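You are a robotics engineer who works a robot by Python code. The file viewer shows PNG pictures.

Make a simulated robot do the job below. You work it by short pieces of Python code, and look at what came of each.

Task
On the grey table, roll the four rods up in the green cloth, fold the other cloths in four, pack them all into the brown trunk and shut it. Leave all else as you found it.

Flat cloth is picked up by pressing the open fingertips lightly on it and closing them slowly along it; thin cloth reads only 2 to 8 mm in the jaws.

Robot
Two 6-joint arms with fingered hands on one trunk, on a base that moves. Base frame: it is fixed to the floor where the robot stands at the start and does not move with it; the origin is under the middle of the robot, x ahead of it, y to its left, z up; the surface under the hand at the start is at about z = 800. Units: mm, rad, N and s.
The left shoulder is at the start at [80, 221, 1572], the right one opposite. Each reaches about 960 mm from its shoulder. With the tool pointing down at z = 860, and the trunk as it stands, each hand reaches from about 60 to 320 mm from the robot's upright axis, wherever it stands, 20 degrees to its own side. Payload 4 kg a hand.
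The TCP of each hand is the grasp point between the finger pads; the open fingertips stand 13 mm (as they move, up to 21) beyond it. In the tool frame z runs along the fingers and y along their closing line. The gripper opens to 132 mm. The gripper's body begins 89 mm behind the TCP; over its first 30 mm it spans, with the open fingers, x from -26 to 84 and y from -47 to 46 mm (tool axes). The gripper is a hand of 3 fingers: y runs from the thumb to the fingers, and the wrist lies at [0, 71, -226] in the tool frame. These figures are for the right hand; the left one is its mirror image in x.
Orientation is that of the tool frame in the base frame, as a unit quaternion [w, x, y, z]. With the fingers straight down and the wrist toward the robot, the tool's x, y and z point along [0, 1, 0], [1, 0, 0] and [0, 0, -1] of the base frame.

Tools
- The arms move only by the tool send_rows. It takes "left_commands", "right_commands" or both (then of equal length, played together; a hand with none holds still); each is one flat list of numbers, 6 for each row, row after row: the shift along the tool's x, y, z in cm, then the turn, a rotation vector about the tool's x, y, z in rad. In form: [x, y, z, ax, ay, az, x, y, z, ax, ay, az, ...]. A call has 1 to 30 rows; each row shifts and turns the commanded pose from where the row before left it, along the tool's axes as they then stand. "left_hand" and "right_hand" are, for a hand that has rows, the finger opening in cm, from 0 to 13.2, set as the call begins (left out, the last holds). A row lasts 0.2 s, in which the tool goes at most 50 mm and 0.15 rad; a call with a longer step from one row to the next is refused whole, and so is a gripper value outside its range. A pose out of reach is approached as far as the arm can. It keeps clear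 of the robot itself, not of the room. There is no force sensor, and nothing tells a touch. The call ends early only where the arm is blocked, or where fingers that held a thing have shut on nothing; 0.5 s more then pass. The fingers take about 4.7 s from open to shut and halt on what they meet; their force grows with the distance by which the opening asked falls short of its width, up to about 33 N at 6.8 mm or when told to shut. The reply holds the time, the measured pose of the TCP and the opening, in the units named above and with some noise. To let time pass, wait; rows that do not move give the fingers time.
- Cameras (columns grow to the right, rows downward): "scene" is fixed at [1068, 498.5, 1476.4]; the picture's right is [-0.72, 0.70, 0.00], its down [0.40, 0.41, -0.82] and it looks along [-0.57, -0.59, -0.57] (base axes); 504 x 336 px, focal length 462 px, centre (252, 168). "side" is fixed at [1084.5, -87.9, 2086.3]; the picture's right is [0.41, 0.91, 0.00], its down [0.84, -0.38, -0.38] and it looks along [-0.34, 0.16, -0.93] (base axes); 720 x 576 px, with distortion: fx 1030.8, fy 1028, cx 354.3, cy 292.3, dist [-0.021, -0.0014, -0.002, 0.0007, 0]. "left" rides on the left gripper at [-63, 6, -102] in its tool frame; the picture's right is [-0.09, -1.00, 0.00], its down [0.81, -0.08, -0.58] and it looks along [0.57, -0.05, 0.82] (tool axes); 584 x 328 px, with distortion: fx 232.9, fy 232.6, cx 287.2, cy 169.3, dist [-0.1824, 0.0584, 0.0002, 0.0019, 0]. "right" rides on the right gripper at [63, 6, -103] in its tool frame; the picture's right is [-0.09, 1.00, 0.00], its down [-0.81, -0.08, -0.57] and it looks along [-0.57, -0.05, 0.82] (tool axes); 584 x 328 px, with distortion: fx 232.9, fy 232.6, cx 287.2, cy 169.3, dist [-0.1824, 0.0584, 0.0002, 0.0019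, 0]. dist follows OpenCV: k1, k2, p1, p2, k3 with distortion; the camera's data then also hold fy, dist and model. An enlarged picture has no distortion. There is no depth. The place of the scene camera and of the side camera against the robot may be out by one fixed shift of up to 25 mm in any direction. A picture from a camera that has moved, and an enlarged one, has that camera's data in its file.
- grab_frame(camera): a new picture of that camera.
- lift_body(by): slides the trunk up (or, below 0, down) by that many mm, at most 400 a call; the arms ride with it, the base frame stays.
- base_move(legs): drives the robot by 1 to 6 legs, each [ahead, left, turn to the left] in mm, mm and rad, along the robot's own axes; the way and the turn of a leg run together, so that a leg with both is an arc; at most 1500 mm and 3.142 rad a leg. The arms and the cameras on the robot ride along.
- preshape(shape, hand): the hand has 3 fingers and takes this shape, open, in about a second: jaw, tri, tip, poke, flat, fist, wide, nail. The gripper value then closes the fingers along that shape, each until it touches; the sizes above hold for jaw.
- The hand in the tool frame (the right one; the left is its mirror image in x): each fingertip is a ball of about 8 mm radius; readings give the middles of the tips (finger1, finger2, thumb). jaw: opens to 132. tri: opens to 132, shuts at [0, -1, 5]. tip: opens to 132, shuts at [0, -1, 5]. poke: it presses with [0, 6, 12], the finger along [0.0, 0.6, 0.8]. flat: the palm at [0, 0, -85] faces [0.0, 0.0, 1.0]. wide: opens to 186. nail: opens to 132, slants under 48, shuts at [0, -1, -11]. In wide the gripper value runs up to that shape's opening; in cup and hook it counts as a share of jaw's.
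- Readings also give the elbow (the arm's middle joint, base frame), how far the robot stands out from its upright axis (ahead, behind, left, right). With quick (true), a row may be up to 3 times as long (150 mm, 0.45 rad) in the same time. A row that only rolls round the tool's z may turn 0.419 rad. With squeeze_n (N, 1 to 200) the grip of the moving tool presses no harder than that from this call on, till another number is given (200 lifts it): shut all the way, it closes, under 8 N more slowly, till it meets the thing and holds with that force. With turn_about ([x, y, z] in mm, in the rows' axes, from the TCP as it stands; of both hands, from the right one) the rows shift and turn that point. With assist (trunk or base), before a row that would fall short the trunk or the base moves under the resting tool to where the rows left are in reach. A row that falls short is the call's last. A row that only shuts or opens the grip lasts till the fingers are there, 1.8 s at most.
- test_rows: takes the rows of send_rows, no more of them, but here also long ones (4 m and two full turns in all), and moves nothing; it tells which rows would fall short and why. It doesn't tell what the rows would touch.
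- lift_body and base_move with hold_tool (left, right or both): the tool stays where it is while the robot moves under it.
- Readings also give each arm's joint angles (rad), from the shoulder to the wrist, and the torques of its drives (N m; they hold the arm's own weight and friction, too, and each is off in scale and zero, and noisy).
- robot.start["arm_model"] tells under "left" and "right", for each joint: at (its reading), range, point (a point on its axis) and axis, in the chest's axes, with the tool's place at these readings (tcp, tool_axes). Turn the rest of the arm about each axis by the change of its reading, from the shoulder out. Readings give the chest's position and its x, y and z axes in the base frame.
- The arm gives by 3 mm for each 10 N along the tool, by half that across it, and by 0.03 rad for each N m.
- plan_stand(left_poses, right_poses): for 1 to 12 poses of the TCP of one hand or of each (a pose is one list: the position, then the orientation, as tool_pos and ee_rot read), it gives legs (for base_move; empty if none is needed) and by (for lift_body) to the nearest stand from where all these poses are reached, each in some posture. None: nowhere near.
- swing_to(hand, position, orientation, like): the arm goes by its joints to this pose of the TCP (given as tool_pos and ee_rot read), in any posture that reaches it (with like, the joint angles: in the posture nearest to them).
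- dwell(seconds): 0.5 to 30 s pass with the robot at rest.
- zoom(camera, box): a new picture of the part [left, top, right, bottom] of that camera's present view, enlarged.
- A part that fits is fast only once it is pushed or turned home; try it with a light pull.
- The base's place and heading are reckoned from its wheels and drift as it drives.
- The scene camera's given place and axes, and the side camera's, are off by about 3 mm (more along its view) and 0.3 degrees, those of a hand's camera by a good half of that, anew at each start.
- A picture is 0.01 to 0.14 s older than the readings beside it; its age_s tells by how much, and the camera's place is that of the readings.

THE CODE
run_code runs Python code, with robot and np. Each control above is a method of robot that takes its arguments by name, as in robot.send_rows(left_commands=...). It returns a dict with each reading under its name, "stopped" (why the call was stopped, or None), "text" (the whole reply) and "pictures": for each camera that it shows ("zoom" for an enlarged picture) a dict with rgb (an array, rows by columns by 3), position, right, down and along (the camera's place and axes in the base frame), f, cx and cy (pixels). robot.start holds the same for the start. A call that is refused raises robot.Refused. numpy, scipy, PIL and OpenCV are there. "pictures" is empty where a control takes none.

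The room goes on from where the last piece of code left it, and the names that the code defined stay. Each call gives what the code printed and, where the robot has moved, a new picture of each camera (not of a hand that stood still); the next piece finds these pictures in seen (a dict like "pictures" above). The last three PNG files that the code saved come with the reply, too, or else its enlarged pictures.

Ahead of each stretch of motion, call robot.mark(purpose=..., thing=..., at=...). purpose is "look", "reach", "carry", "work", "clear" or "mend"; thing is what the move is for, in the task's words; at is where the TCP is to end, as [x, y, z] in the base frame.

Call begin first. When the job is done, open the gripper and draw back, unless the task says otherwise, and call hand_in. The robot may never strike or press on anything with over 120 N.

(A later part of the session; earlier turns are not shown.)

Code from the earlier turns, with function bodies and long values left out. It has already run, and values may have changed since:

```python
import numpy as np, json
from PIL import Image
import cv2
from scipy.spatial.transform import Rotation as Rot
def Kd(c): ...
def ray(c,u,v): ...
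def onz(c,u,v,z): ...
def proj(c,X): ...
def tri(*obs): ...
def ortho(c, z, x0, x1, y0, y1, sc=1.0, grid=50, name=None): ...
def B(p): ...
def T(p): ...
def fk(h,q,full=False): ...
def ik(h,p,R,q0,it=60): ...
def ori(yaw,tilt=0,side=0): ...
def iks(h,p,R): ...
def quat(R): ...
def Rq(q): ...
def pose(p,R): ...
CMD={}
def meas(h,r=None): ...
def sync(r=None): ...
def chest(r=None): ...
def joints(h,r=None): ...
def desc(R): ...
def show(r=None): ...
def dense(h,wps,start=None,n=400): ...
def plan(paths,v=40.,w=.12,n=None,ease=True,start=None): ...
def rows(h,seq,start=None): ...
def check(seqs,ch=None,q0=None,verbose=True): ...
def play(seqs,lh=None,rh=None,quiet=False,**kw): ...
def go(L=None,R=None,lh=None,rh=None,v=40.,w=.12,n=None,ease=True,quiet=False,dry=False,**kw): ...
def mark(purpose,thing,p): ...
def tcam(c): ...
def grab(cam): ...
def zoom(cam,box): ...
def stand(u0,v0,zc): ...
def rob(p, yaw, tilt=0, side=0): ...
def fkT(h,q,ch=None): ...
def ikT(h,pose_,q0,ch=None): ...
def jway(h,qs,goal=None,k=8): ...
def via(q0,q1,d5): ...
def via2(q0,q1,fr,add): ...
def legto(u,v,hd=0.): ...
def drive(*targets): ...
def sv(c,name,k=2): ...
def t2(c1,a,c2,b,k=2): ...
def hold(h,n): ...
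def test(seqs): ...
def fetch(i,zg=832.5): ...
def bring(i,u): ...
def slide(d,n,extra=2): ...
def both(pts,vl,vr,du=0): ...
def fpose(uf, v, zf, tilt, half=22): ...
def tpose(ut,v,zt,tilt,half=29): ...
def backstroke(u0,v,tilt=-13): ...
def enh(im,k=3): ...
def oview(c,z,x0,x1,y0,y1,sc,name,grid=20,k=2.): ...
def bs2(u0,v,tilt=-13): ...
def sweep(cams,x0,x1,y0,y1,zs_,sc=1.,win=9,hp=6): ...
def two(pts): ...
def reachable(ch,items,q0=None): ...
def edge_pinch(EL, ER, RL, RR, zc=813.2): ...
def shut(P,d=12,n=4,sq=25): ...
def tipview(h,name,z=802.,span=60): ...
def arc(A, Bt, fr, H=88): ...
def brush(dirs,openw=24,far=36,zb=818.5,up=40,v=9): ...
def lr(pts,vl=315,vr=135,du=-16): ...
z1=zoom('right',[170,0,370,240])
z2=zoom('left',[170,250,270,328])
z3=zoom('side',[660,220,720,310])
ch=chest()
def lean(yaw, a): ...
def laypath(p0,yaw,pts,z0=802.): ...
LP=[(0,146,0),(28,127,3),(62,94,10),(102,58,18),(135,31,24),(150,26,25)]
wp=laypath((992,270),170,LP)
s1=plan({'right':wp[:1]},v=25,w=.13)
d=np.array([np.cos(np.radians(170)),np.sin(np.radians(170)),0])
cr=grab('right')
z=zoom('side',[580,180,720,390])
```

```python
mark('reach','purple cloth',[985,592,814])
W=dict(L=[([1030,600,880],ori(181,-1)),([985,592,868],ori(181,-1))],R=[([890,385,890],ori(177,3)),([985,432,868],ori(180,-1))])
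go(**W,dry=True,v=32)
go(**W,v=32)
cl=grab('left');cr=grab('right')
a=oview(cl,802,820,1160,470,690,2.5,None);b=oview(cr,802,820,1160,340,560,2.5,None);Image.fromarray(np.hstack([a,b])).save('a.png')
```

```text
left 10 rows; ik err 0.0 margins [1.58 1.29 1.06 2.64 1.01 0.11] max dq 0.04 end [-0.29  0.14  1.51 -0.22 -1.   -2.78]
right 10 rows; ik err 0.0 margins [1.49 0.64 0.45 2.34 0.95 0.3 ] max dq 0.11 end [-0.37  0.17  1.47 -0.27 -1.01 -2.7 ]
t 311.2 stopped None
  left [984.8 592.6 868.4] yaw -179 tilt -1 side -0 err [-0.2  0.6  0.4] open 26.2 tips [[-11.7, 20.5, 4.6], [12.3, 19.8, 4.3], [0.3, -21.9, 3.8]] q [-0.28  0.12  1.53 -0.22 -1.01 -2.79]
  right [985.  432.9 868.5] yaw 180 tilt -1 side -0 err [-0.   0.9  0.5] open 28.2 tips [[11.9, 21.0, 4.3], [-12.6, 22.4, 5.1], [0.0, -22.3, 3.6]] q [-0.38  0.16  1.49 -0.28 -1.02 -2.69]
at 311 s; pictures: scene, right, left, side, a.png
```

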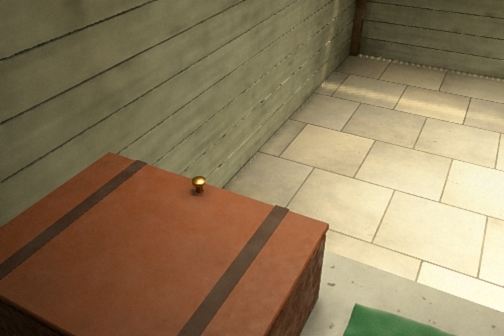

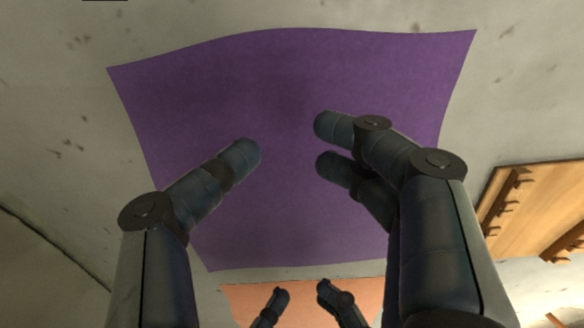

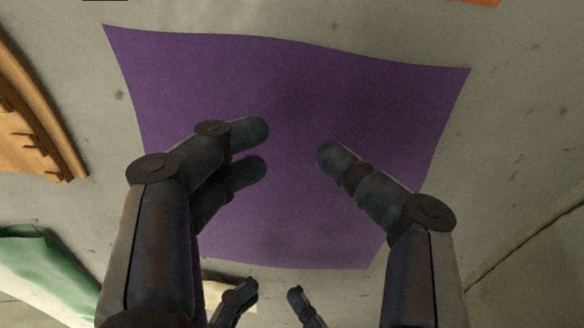

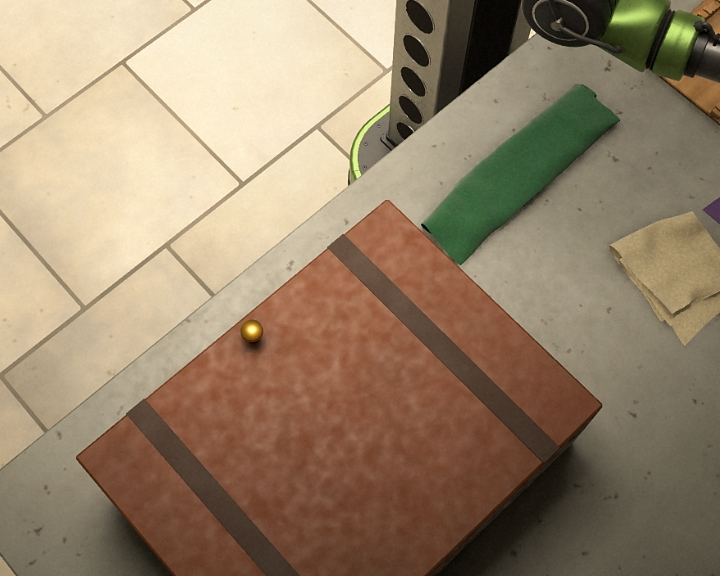

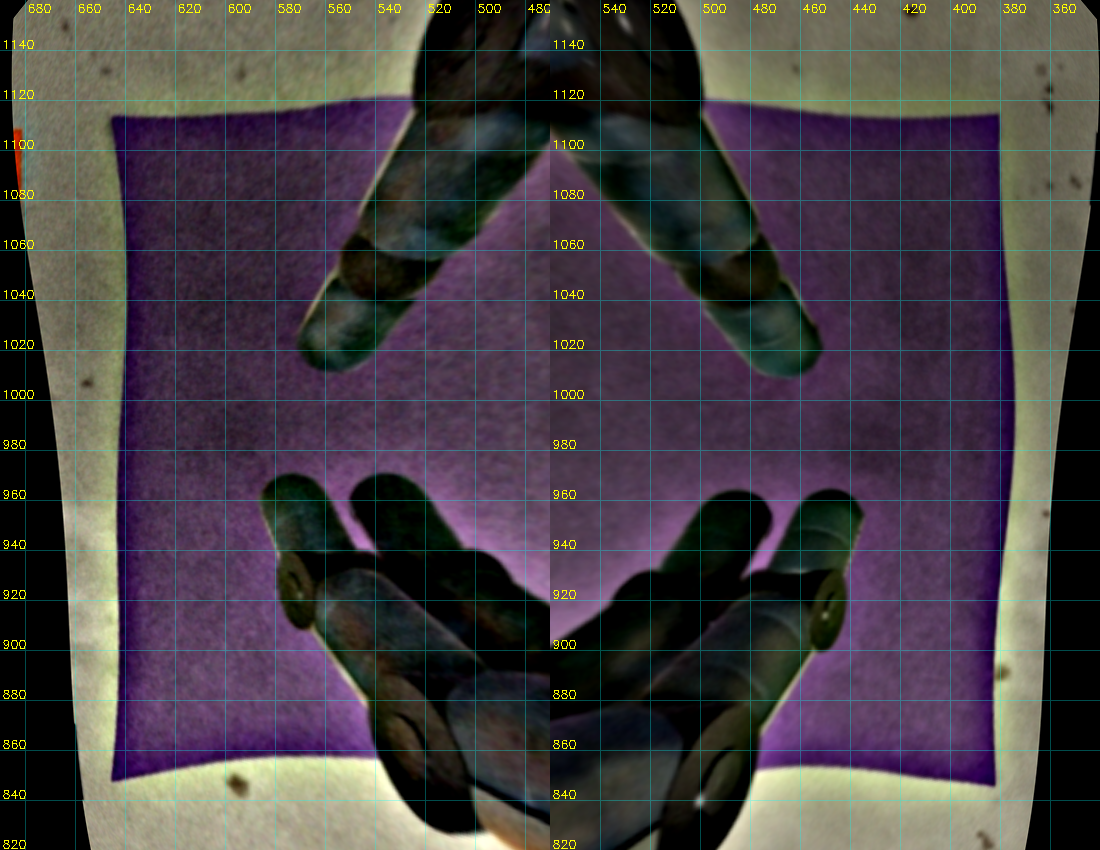

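```python
RL=ori(180.5,-1.2);RR=ori(180,-1.2)
go(L=[([981,592,835],RL),([981,592,813.6],RL)],R=[([980,430,835],RR),([980,430,813.6],RR)],v=11)
play(hold(['left','right'],6),lh=0,rh=0,squeeze_n=25)
mark('work','purple cloth',[930,592,824])
go(L=[([983,592,850],RL)],R=[([982,430,850],RR)],v=9)
cl=grab('left');cr=grab('right')
a=oview(cl,802,820,1160,470,690,2.5,None);b=oview(cr,802,820,1160,340,560,2.5,None);Image.fromarray(np.hstack([a,b])).save('a.png')
```

```text
t 313.2 stopped None
  left [980.6 592.7 815.1] yaw -180 tilt -1 side -0 err [-0.4  0.7  1.5] open 26.2 tips [[-11.7, 20.5, 4.6], [12.3, 19.8, 4.3], [0.1, -21.6, 4.7]] q [-0.28  0.13  1.37 -0.23 -0.85 -2.76]
  right [980.1 431.  814.6] yaw 180 tilt -1 side -0 err [0.1 1.  1. ] open 28.0 tips [[11.9, 21.0, 4.3], [-12.6, 22.4, 5.1], [0.0, -22.3, 3.6]] q [-0.38  0.16  1.32 -0.32 -0.87 -2.63]
t 316.4 stopped None
  left [980.7 592.6 814.1] yaw -180 tilt -1 side -0 err [-0.3  0.6  0.5] open 0.0 tips [[-11.0, -0.7, 3.3], [12.5, -0.1, 4.1], [-0.3, -0.6, 2.7]] q [-0.29  0.13  1.37 -0.23 -0.85 -2.76]
  right [979.8 430.7 814.2] yaw 180 tilt -1 side -0 err [-0.2  0.7  0.6] open 0.0 tips [[12.1, -0.6, 5.3], [-11.8, 0.3, 4.6], [-0.2, -0.6, 2.8]] q [-0.38  0.16  1.32 -0.32 -0.87 -2.63]
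t 318.6 stopped None
  left [983.2 593.  849.9] yaw -180 tilt -1 side -0 err [ 0.2  1.  -0.1] open 0.0 tips [[-11.9, 2.9, 3.7], [12.1, 2.9, 5.5], [0.4, -2.6, 2.5]] q [-0.28  0.12  1.48 -0.21 -0.96 -2.79]
  right [982.5 431.2 850.3] yaw 180 tilt -1 side -0 err [0.5 1.2 0.3] open 0.0 tips [[11.9, 2.3, 4.8], [-12.2, 2.8, 5.0], [-0.1, -3.6, 3.2]] q [-0.38  0.15  1.44 -0.29 -0.97 -2.67]
at 319 s; pictures: scene, right, left, side, a.png
```

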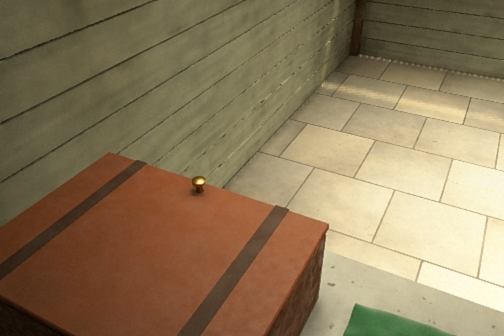

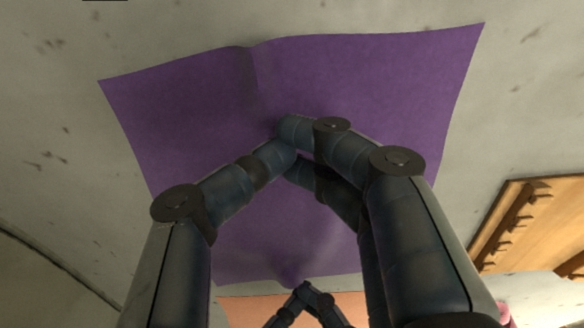

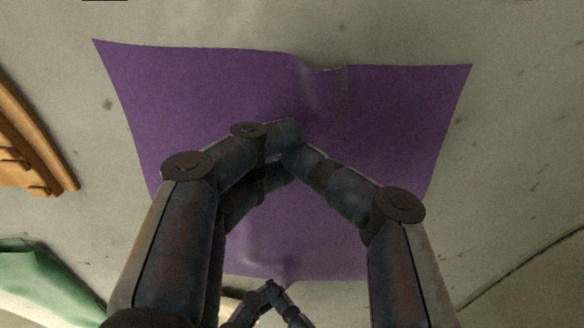

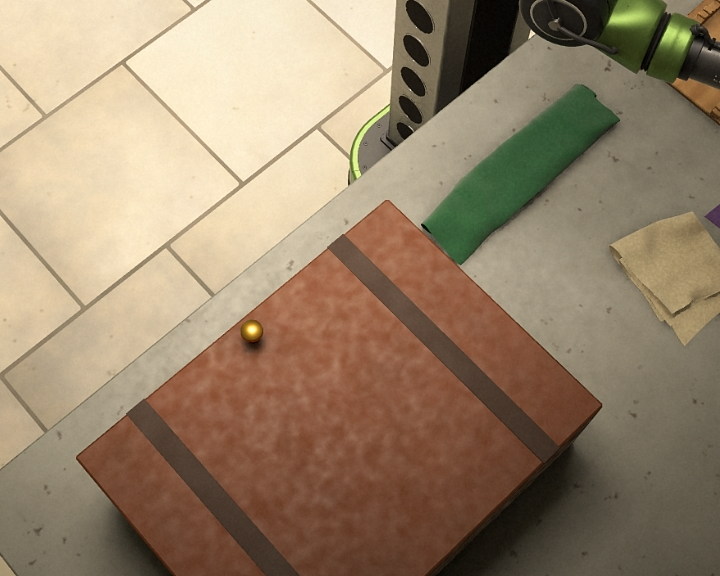

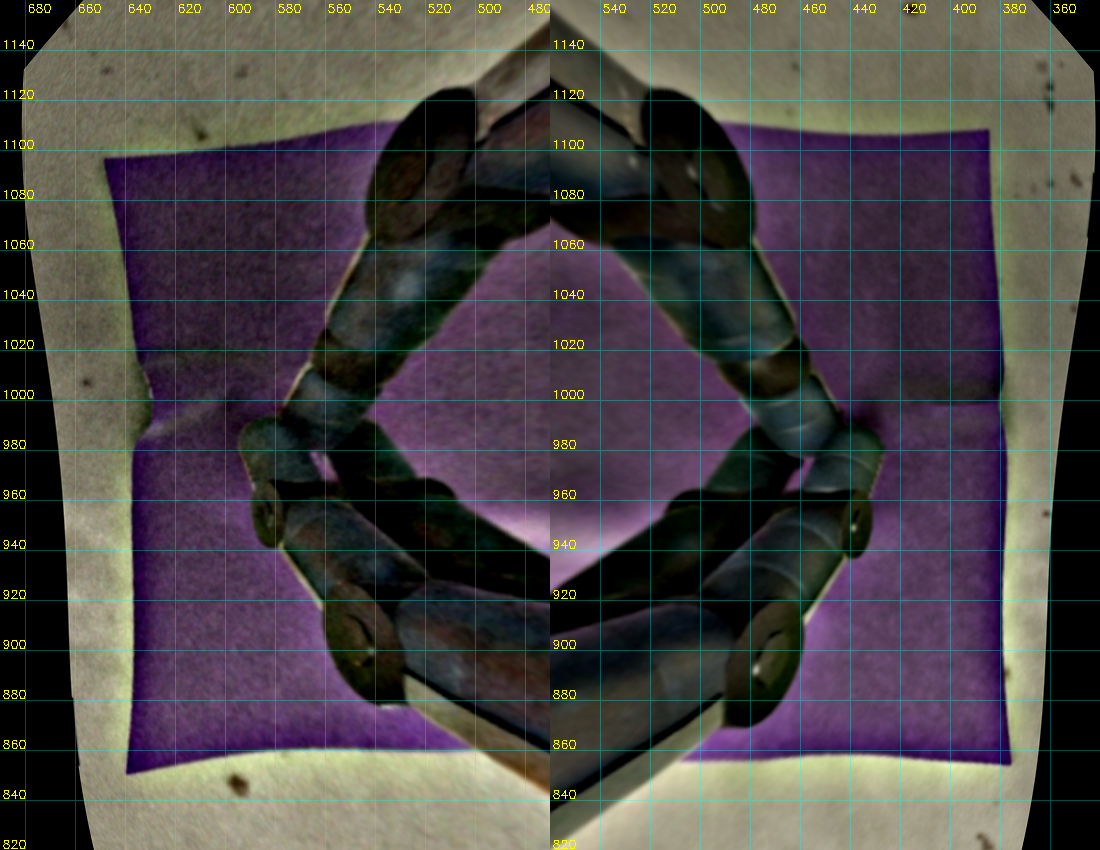

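```python
def press(T_,defl=2.4,ztouch=815.1,n=None,v=11,**kw):
    """go down to T_[h]=(u,v,R); aim so that the arm gives by defl mm"""
    free={h:np.clip((meas(h)[0]-CMD[h][0]),-1.5,1.5) for h in T_}
    W={h:[(np.array([u,vv,ztouch-defl])-free[h],R)] for h,(u,vv,R) in T_.items()}
    r=play(plan(W,v=v,n=n),quiet=True,**kw)
    for h in T_: print(h,'free',free[h].round(1),'cmd z %.1f'%CMD[h][0][2],'meas',meas(h)[0].round(1),'give %.1f'%(meas(h)[0][2]-CMD[h][0][2]-free[h][2]))
    return r
mark('mend','purple cloth',[981,592,813])
go(L=[([981,592,836],RL)],R=[([983.5,430,836],RR)],lh=34,rh=34,n=7,quiet=True)
press({'left':(981,592,RL),'right':(983.5,430,RR)},defl=2.6,ztouch=815.0)
play(slide({'left':[0,0,-.5],'right':[0,0,-.5]},7,0),lh=0,rh=0,squeeze_n=25)
mark('work','purple cloth',[930,592,824])
go(L=[([983,592,850],RL)],R=[([985,430,850],RR)],v=9)
cl=grab('left');cr=grab('right')
a=oview(cl,802,820,1160,470,690,2.5,None);b=oview(cr,802,820,1160,340,560,2.5,None);Image.fromarray(np.hstack([a,b])).save('a.png')
```

```text
left free [0.2 1.  0.7] cmd z 811.7 meas [981.9 591.7 814.8] give 2.4
right free [0.4 0.9 0.4] cmd z 812.0 meas [984.  430.4 814.9] give 2.5
t 325.8 stopped None
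  left [981.  591.5 813. ] yaw -180 tilt -1 side -0 err [0.2 0.5 1.8] open 9.2 tips [[-11.6, 8.0, 2.7], [11.5, 8.2, 4.8], [0.0, -6.5, 0.4]] q [-0.29  0.13  1.36 -0.24 -0.85 -2.75]
  right [985.  430.7 816.4] yaw 180 tilt -1 side -0 err [1.9 1.6 4.9] open 0.0 tips [[11.7, 4.2, 5.0], [-12.6, 3.2, 5.3], [-0.3, -7.0, 3.5]] q [-0.37  0.17  1.32 -0.32 -0.86 -2.63]
t 327.6 stopped None
  left [983.3 592.9 850.1] yaw -180 tilt -1 side -0 err [0.3 0.9 0.1] open 9.0 tips [[-12.3, 7.8, 4.1], [11.5, 8.2, 4.8], [0.0, -6.5, 0.4]] q [-0.28  0.12  1.48 -0.21 -0.96 -2.79]
  right [984.9 430.8 850.3] yaw 180 tilt -1 side -0 err [-0.1  0.8  0.3] open 0.0 tips [[12.1, 2.2, 4.2], [-11.6, 1.3, 3.8], [-0.5, -5.7, 3.4]] q [-0.37  0.16  1.44 -0.29 -0.97 -2.68]
at 329 s; pictures: scene, left, side, a.png
```

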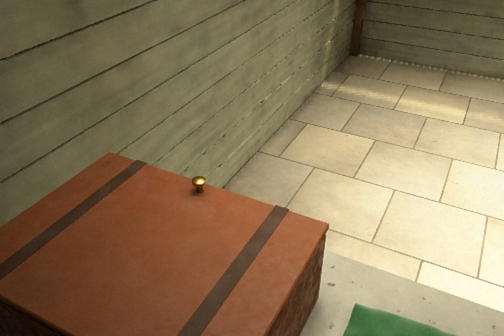

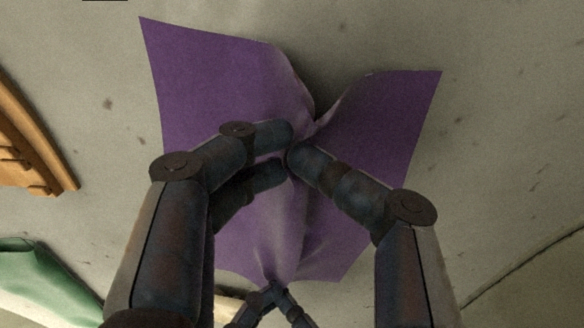

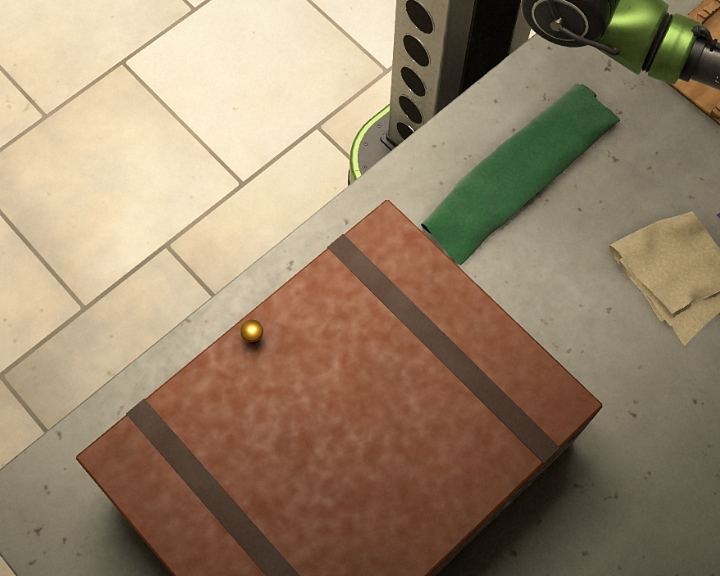

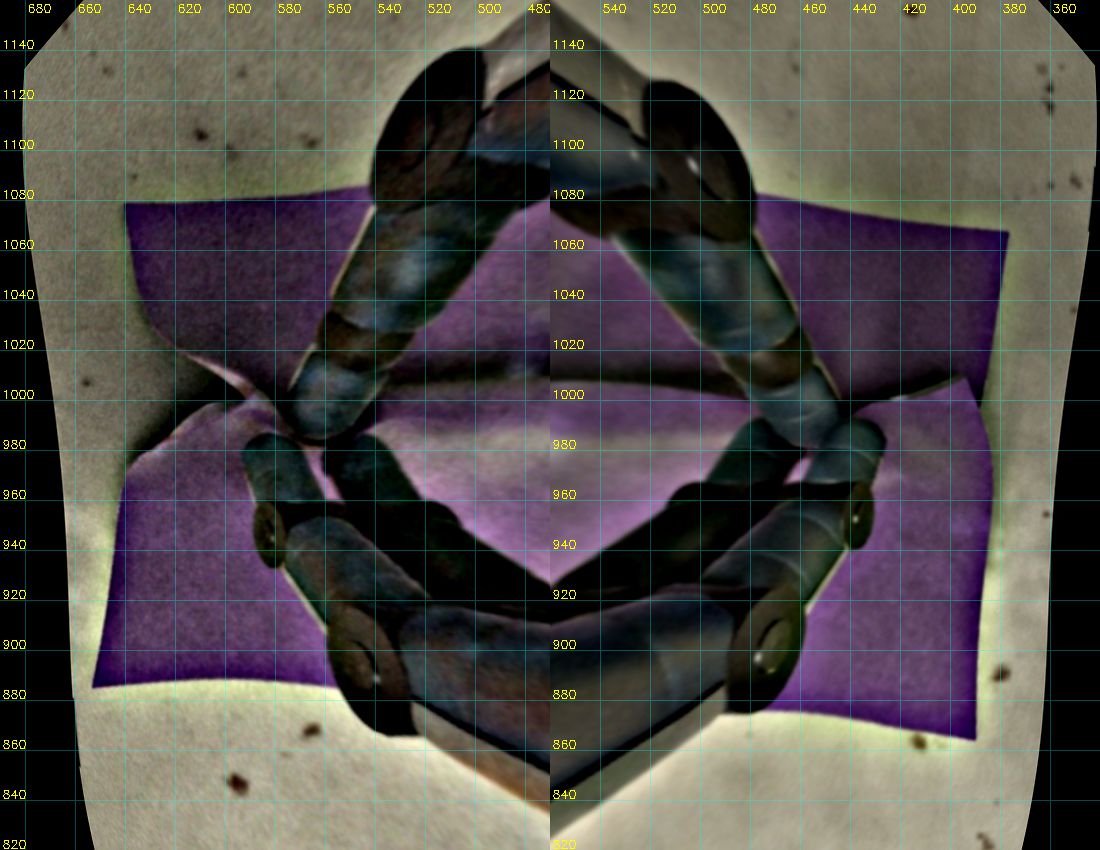

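```python
z1=zoom('right',[200,20,380,220]);sv(z1,'a.png',1.7)
z2=zoom('left',[210,30,390,230]);sv(z2,'b.png',1.7)
for n_ in ('a.png','b.png'):
    im=np.array(Image.open(n_)).astype(float);im=255*(im/255)**.6;Image.fromarray(im.astype(np.uint8)).save(n_)
```

```text
at 329 s; pictures: a.png, b.png
```

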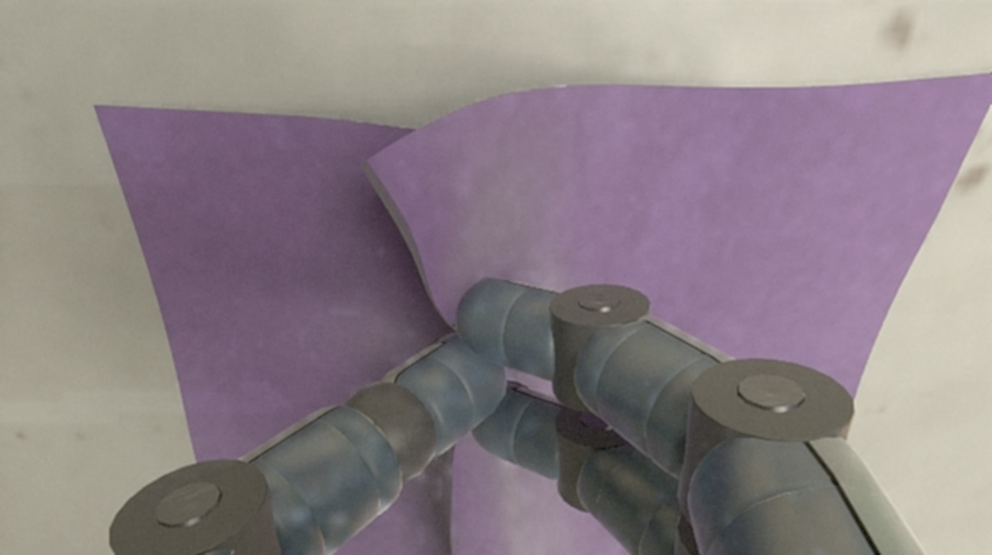

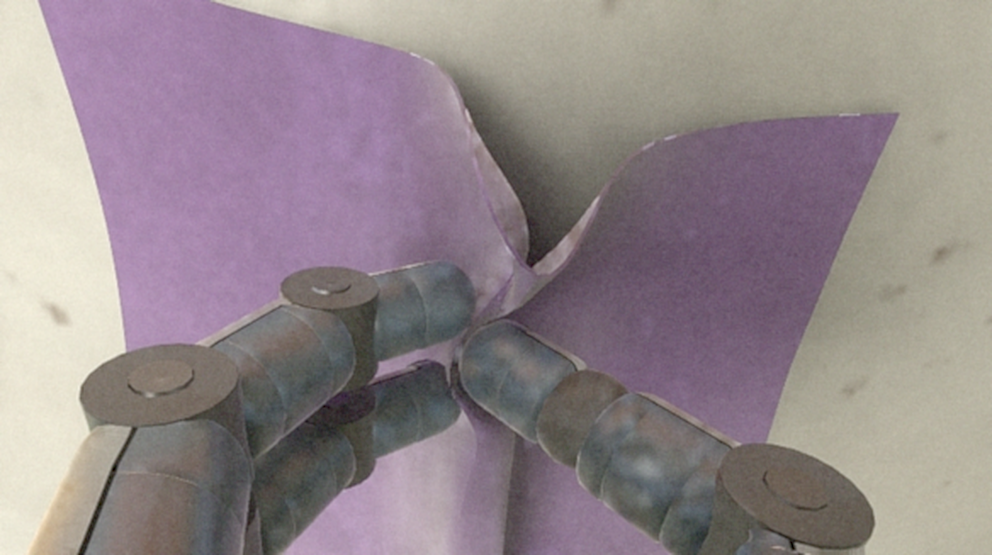

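```python
go(L=[([990,593,900],RL),([1015,594,945],RL),([1062,594,957],RL)],R=[([990,431,900],RR),([1015,432,945],RR),([1062,432,957],RR)],v=14)
cl=grab('left');cr=grab('right')
im=np.vstack([cl['rgb'],cr['rgb']]);im=(255*(im/255.)**.65).astype(np.uint8);Image.fromarray(im).resize((1168,1312),Image.LANCZOS).save('b.png')
```

```text
t 332.6 stopped None
  left [1062.8  594.9  957.8] yaw -180 tilt -1 side -0 err [0.8 0.9 0.8] open 7.5 tips [[-11.3, 5.5, 2.3], [12.2, 7.0, 3.0], [-0.1, -5.4, 1.1]] q [-0.24  0.34  1.5  -0.16 -1.18 -2.89]
  right [1062.4  433.5  957.9] yaw 180 tilt -1 side -0 err [0.4 1.5 0.9] open 0.0 tips [[12.1, 2.2, 4.2], [-11.6, 1.3, 3.8], [-0.5, -5.7, 3.4]] q [-0.32  0.38  1.45 -0.22 -1.18 -2.8 ]
at 333 s; pictures: scene, right, left, side, b.png
```

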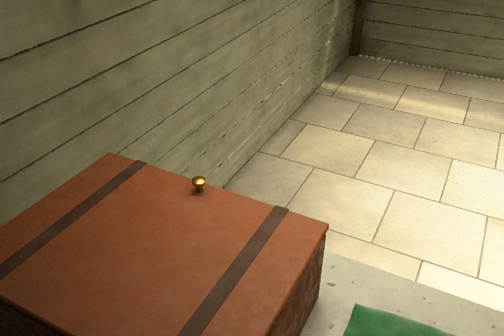

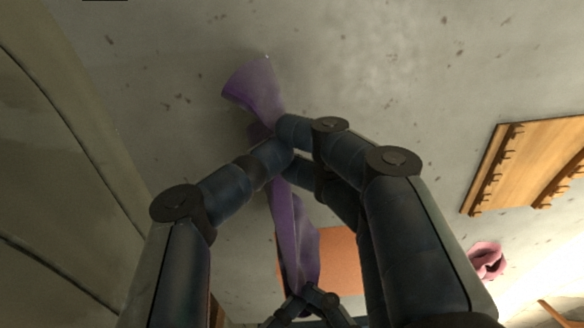

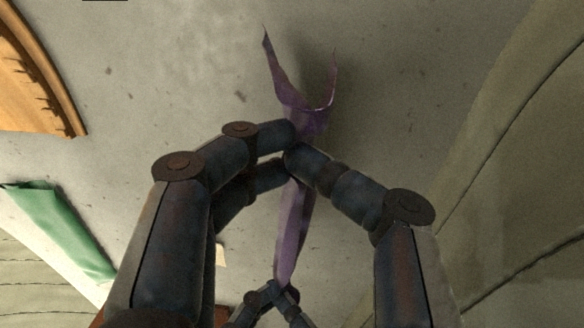

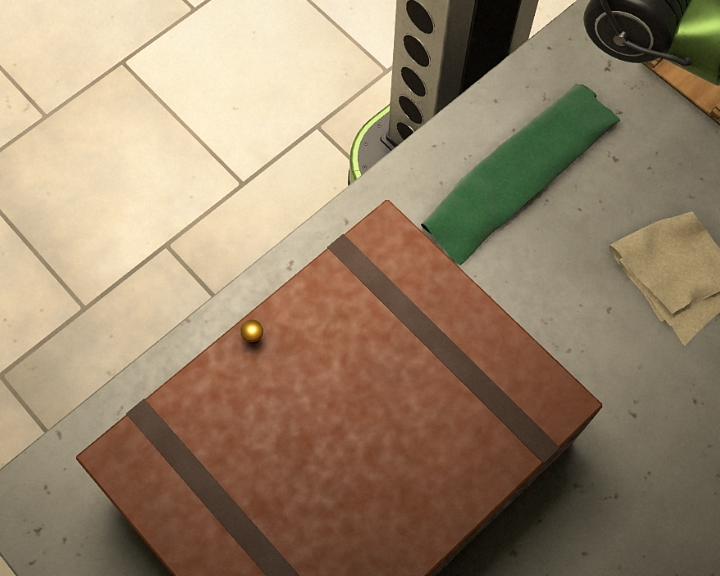

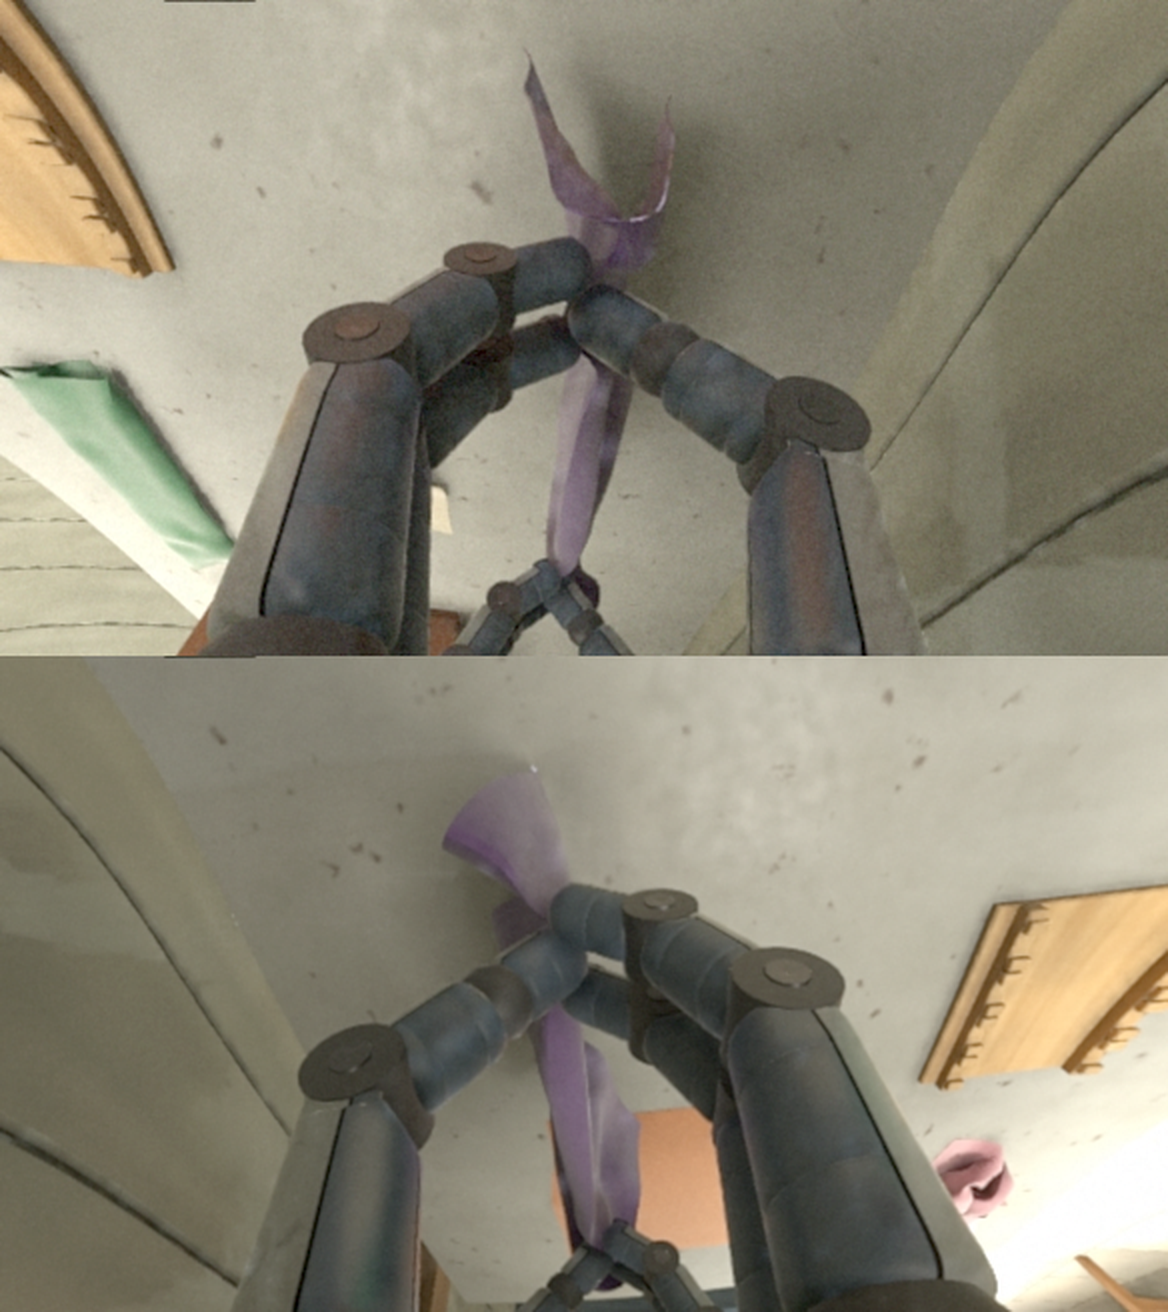

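```python
LP1=[(32,134,2),(68,100,7),(108,62,13),(140,32,18),(154,22,20)]
W=dict(L=laypath((1062,594),180,LP1),R=laypath((1062,432),180,LP1))
go(**W,v=17,dry=True)
go(**W,v=17)
cl=grab('left');cr=grab('right')
im=np.vstack([cl['rgb'],cr['rgb']]);im=(255*(im/255.)**.65).astype(np.uint8);Image.fromarray(im).resize((1168,1312),Image.LANCZOS).save('b.png')
a=oview(cl,802,860,1100,470,690,2.5,None);b=oview(cr,802,860,1100,340,560,2.5,None);Image.fromarray(np.hstack([a,b])).save('a.png')
```

```text
left 15 rows; ik err 0.0 margins [1.44 0.93 0.89 2.11 0.84 0.12] max dq 0.10 end [-0.43 -0.23  1.65 -0.75 -0.55 -2.25]
right 15 rows; ik err 0.0 margins [1.31 0.98 0.93 2.   0.84 0.2 ] max dq 0.10 end [-0.56 -0.18  1.61 -0.86 -0.65 -2.09]
t 336.3 stopped None
  left [908.7 594.7 824.8] yaw 180 tilt 20 side -0 err [0.7 0.7 0.8] open 7.2 tips [[-11.3, 5.5, 2.3], [12.1, 5.8, 3.3], [-0.1, -5.4, 1.1]] q [-0.43 -0.23  1.66 -0.73 -0.55 -2.27]
  right [908.7 433.6 824.4] yaw 180 tilt 20 side 0 err [0.7 1.6 0.4] open 0.0 tips [[12.1, 3.1, 5.5], [-11.6, 1.3, 3.8], [0.2, -4.9, 2.9]] q [-0.56 -0.18  1.61 -0.87 -0.65 -2.08]
at 336 s; pictures: scene, right, left, side, b.png, a.png
```

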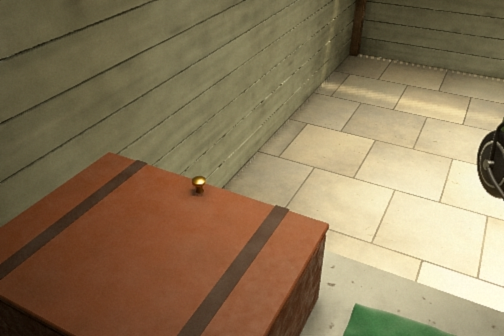

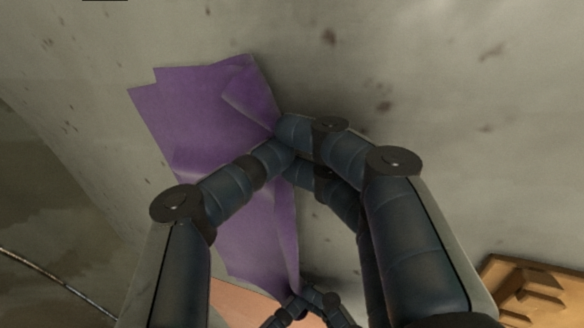

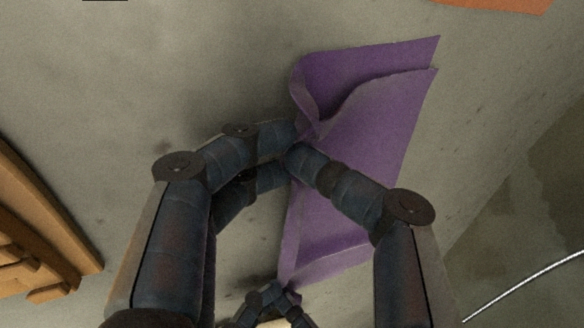

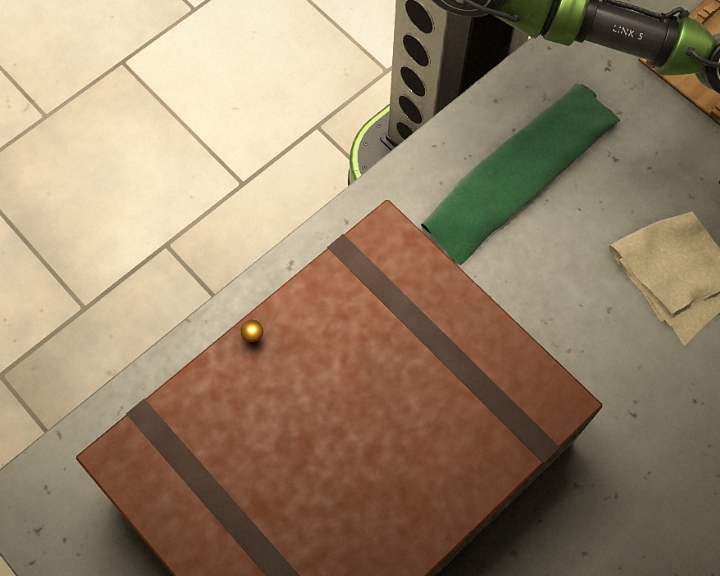

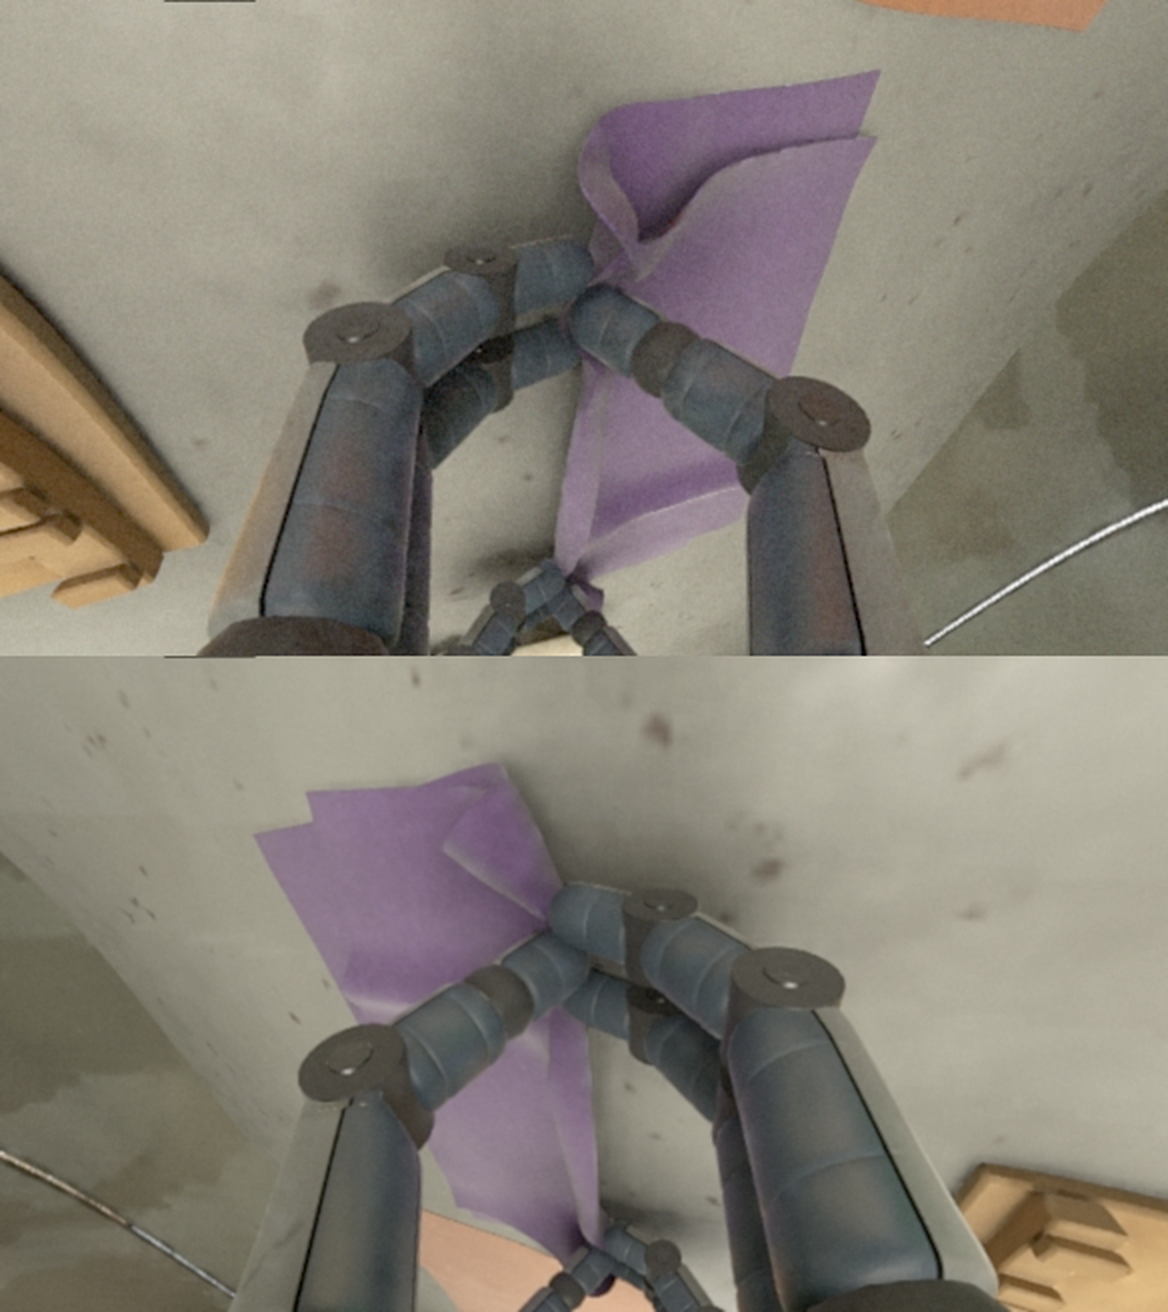

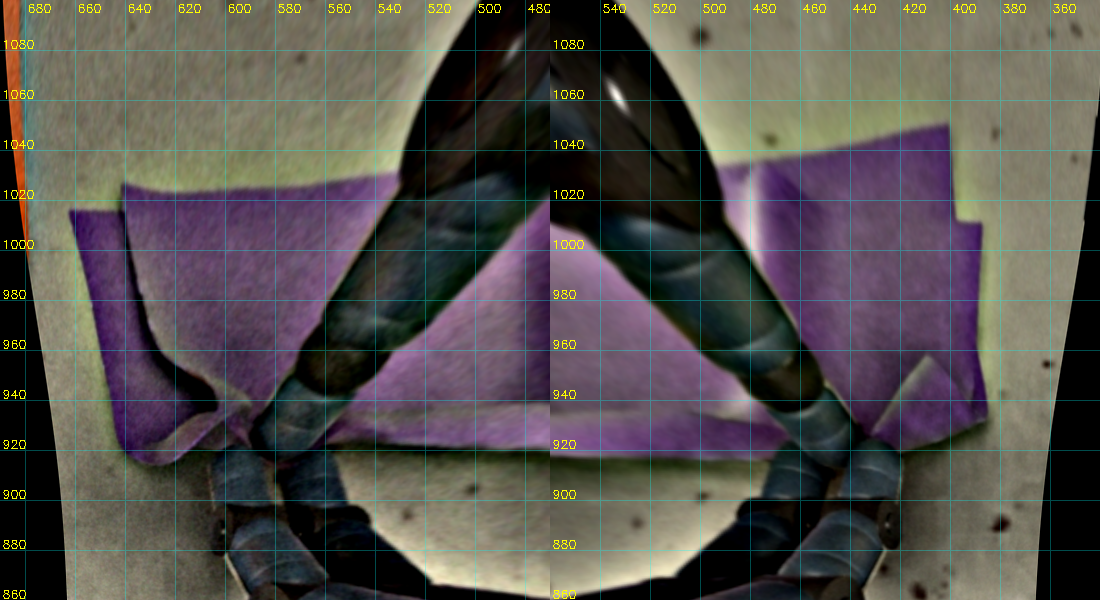

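```python
mark('clear','purple cloth',[865,594,880])
play(slide({'left':[-12,0,3],'right':[-12,0,3]},4,1),lh=26,rh=26,quiet=True)
LPb=[(180,25,20),(192,35,18),(190,80,6)]
go(L=laypath((1062,594),180,LPb),R=laypath((1062,432),180,LPb),v=14)
cl=grab('left');cr=grab('right')
im=np.vstack([cl['rgb'],cr['rgb']]);im=(255*(im/255.)**.65).astype(np.uint8);Image.fromarray(im).resize((1168,1312),Image.LANCZOS).save('b.png')
a=oview(cl,802,860,1100,470,690,2.5,None);b=oview(cr,802,860,1100,340,560,2.5,None);Image.fromarray(np.hstack([a,b])).save('a.png')
```

```text
t 339.8 stopped None
  left [871.6 594.8 881.8] yaw -180 tilt 6 side -0 err [-0.4  0.8 -0.2] open 25.5 tips [[-11.7, 21.4, 4.9], [12.3, 21.2, 6.1], [0.6, -23.6, 4.3]] q [-0.41 -0.23  1.92 -0.36 -0.96 -2.64]
  right [871.8 433.2 881.9] yaw 180 tilt 6 side -0 err [-0.2  1.2 -0.1] open 26.0 tips [[12.1, 21.5, 5.1], [-12.6, 21.4, 5.6], [0.1, -21.6, 4.0]] q [-0.54 -0.18  1.87 -0.46 -1.02 -2.49]
at 340 s; pictures: scene, right, left, side, b.png, a.png
```

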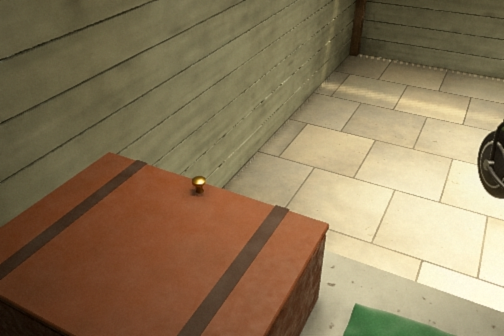

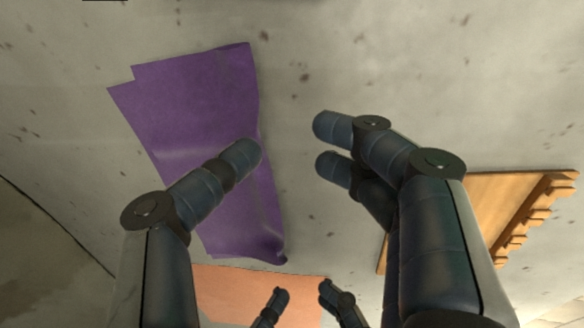

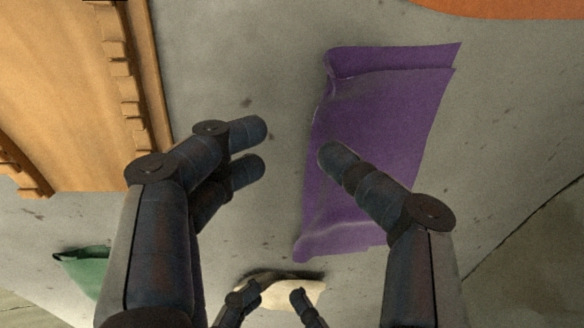

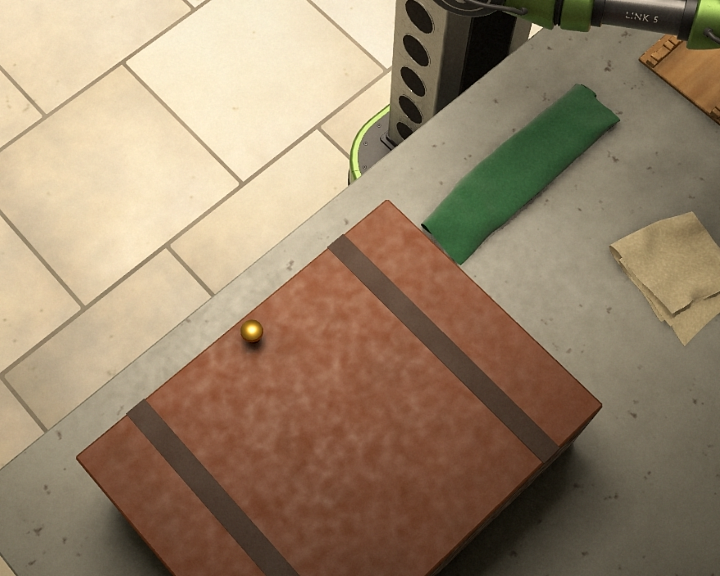

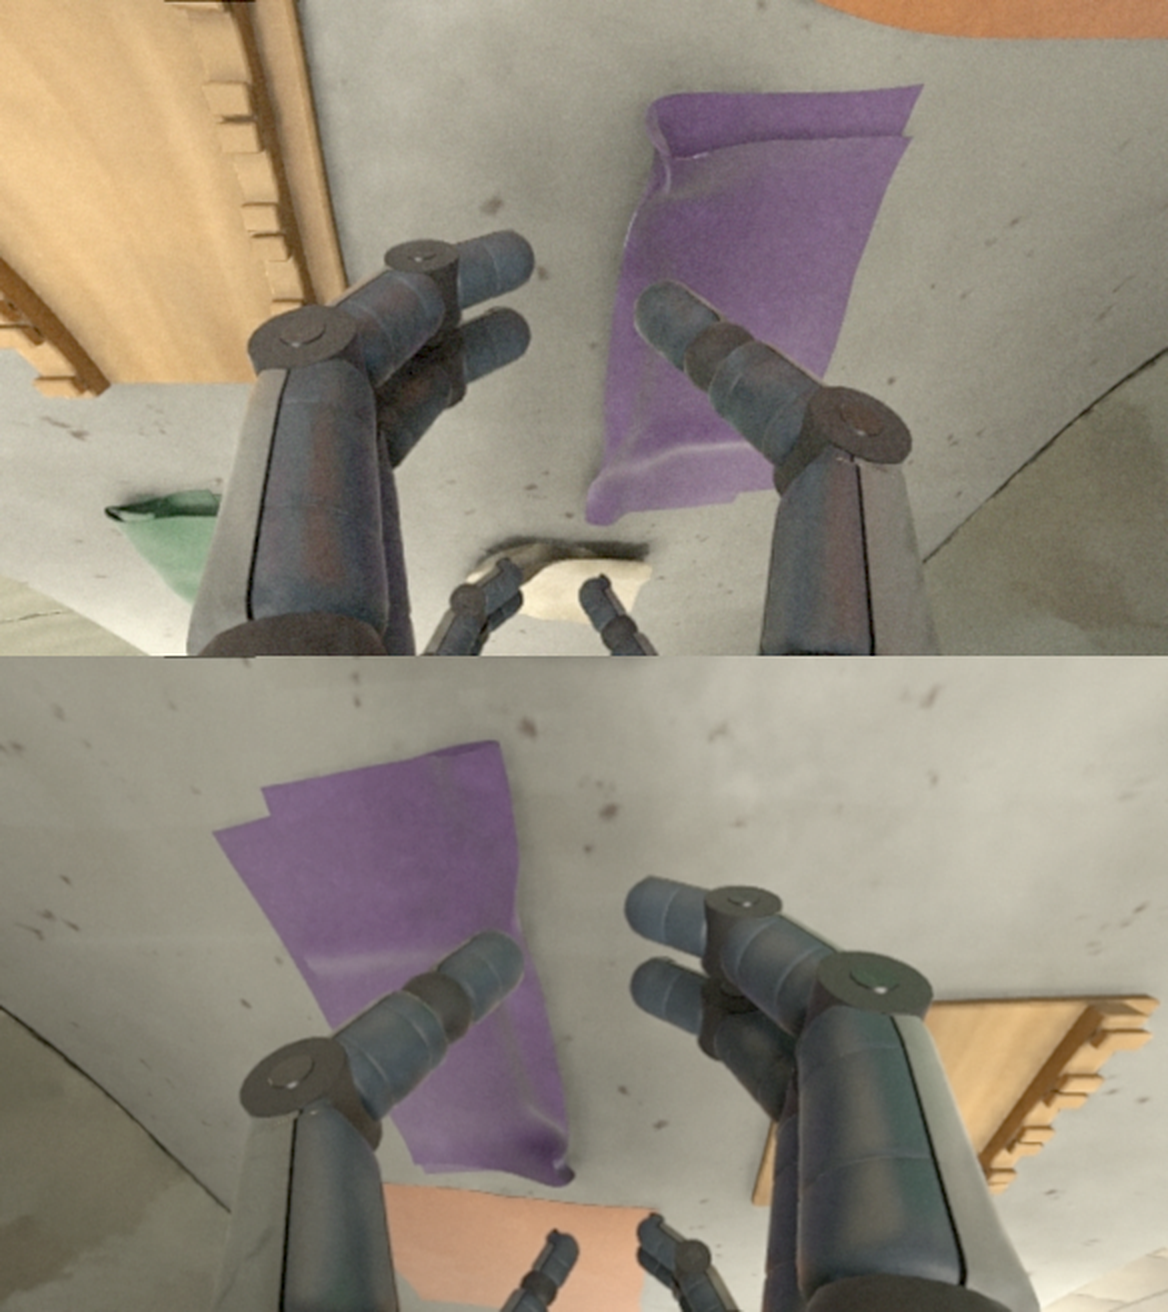

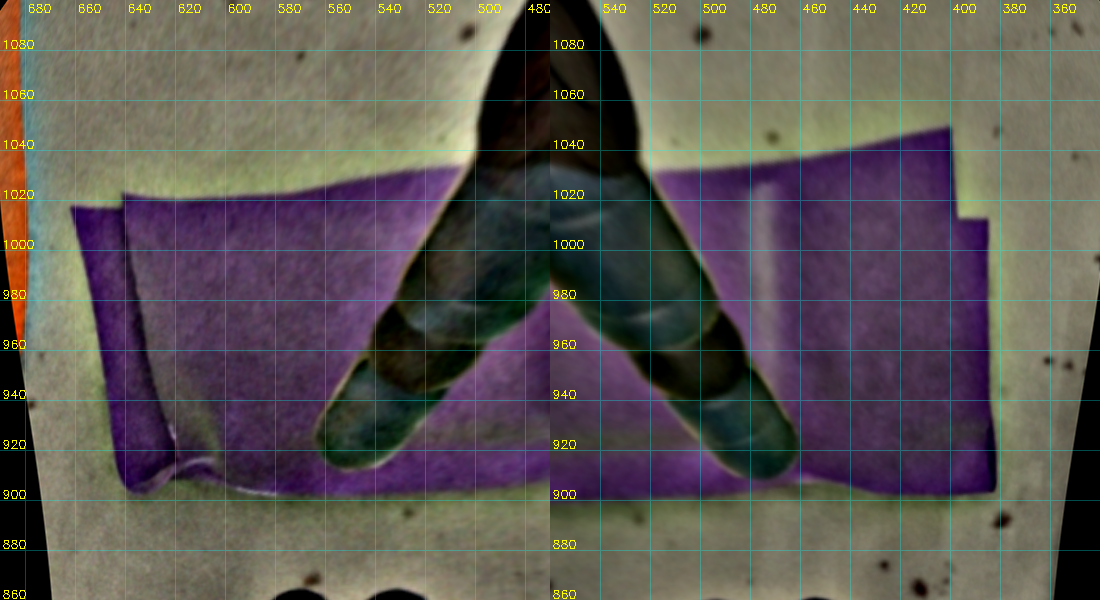

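```python
def gam(c,g=.6,k=1.):
    im=c['rgb'].astype(float);m=im.mean(2,keepdims=True);return im
def sve(c,name,k=1.5,lo=1,hi=99,g=.8):
    im=c['rgb'].astype(float);a,b=np.percentile(im,[lo,hi]);im=np.clip((im-a)/(b-a),0,1)**g
    Image.fromarray((im*255).astype(np.uint8)).resize((int(im.shape[1]*k),int(im.shape[0]*k)),Image.LANCZOS).save(name)
z1=zoom('right',[90,30,280,200]);sve(z1,'a.png',1.8)
z2=zoom('left',[290,25,480,160]);sve(z2,'b.png',1.8)
g=z1['rgb'].astype(np.float32).mean(2);g=cv2.GaussianBlur(g,(0,0),1.2);hp=g-cv2.GaussianBlur(g,(0,0),8)
Image.fromarray(np.clip(128+hp*22,0,255).astype(np.uint8)).resize((int(g.shape[1]*1.8),int(g.shape[0]*1.8))).save('c.png')
```

```text
at 340 s; pictures: a.png, b.png, c.png
```

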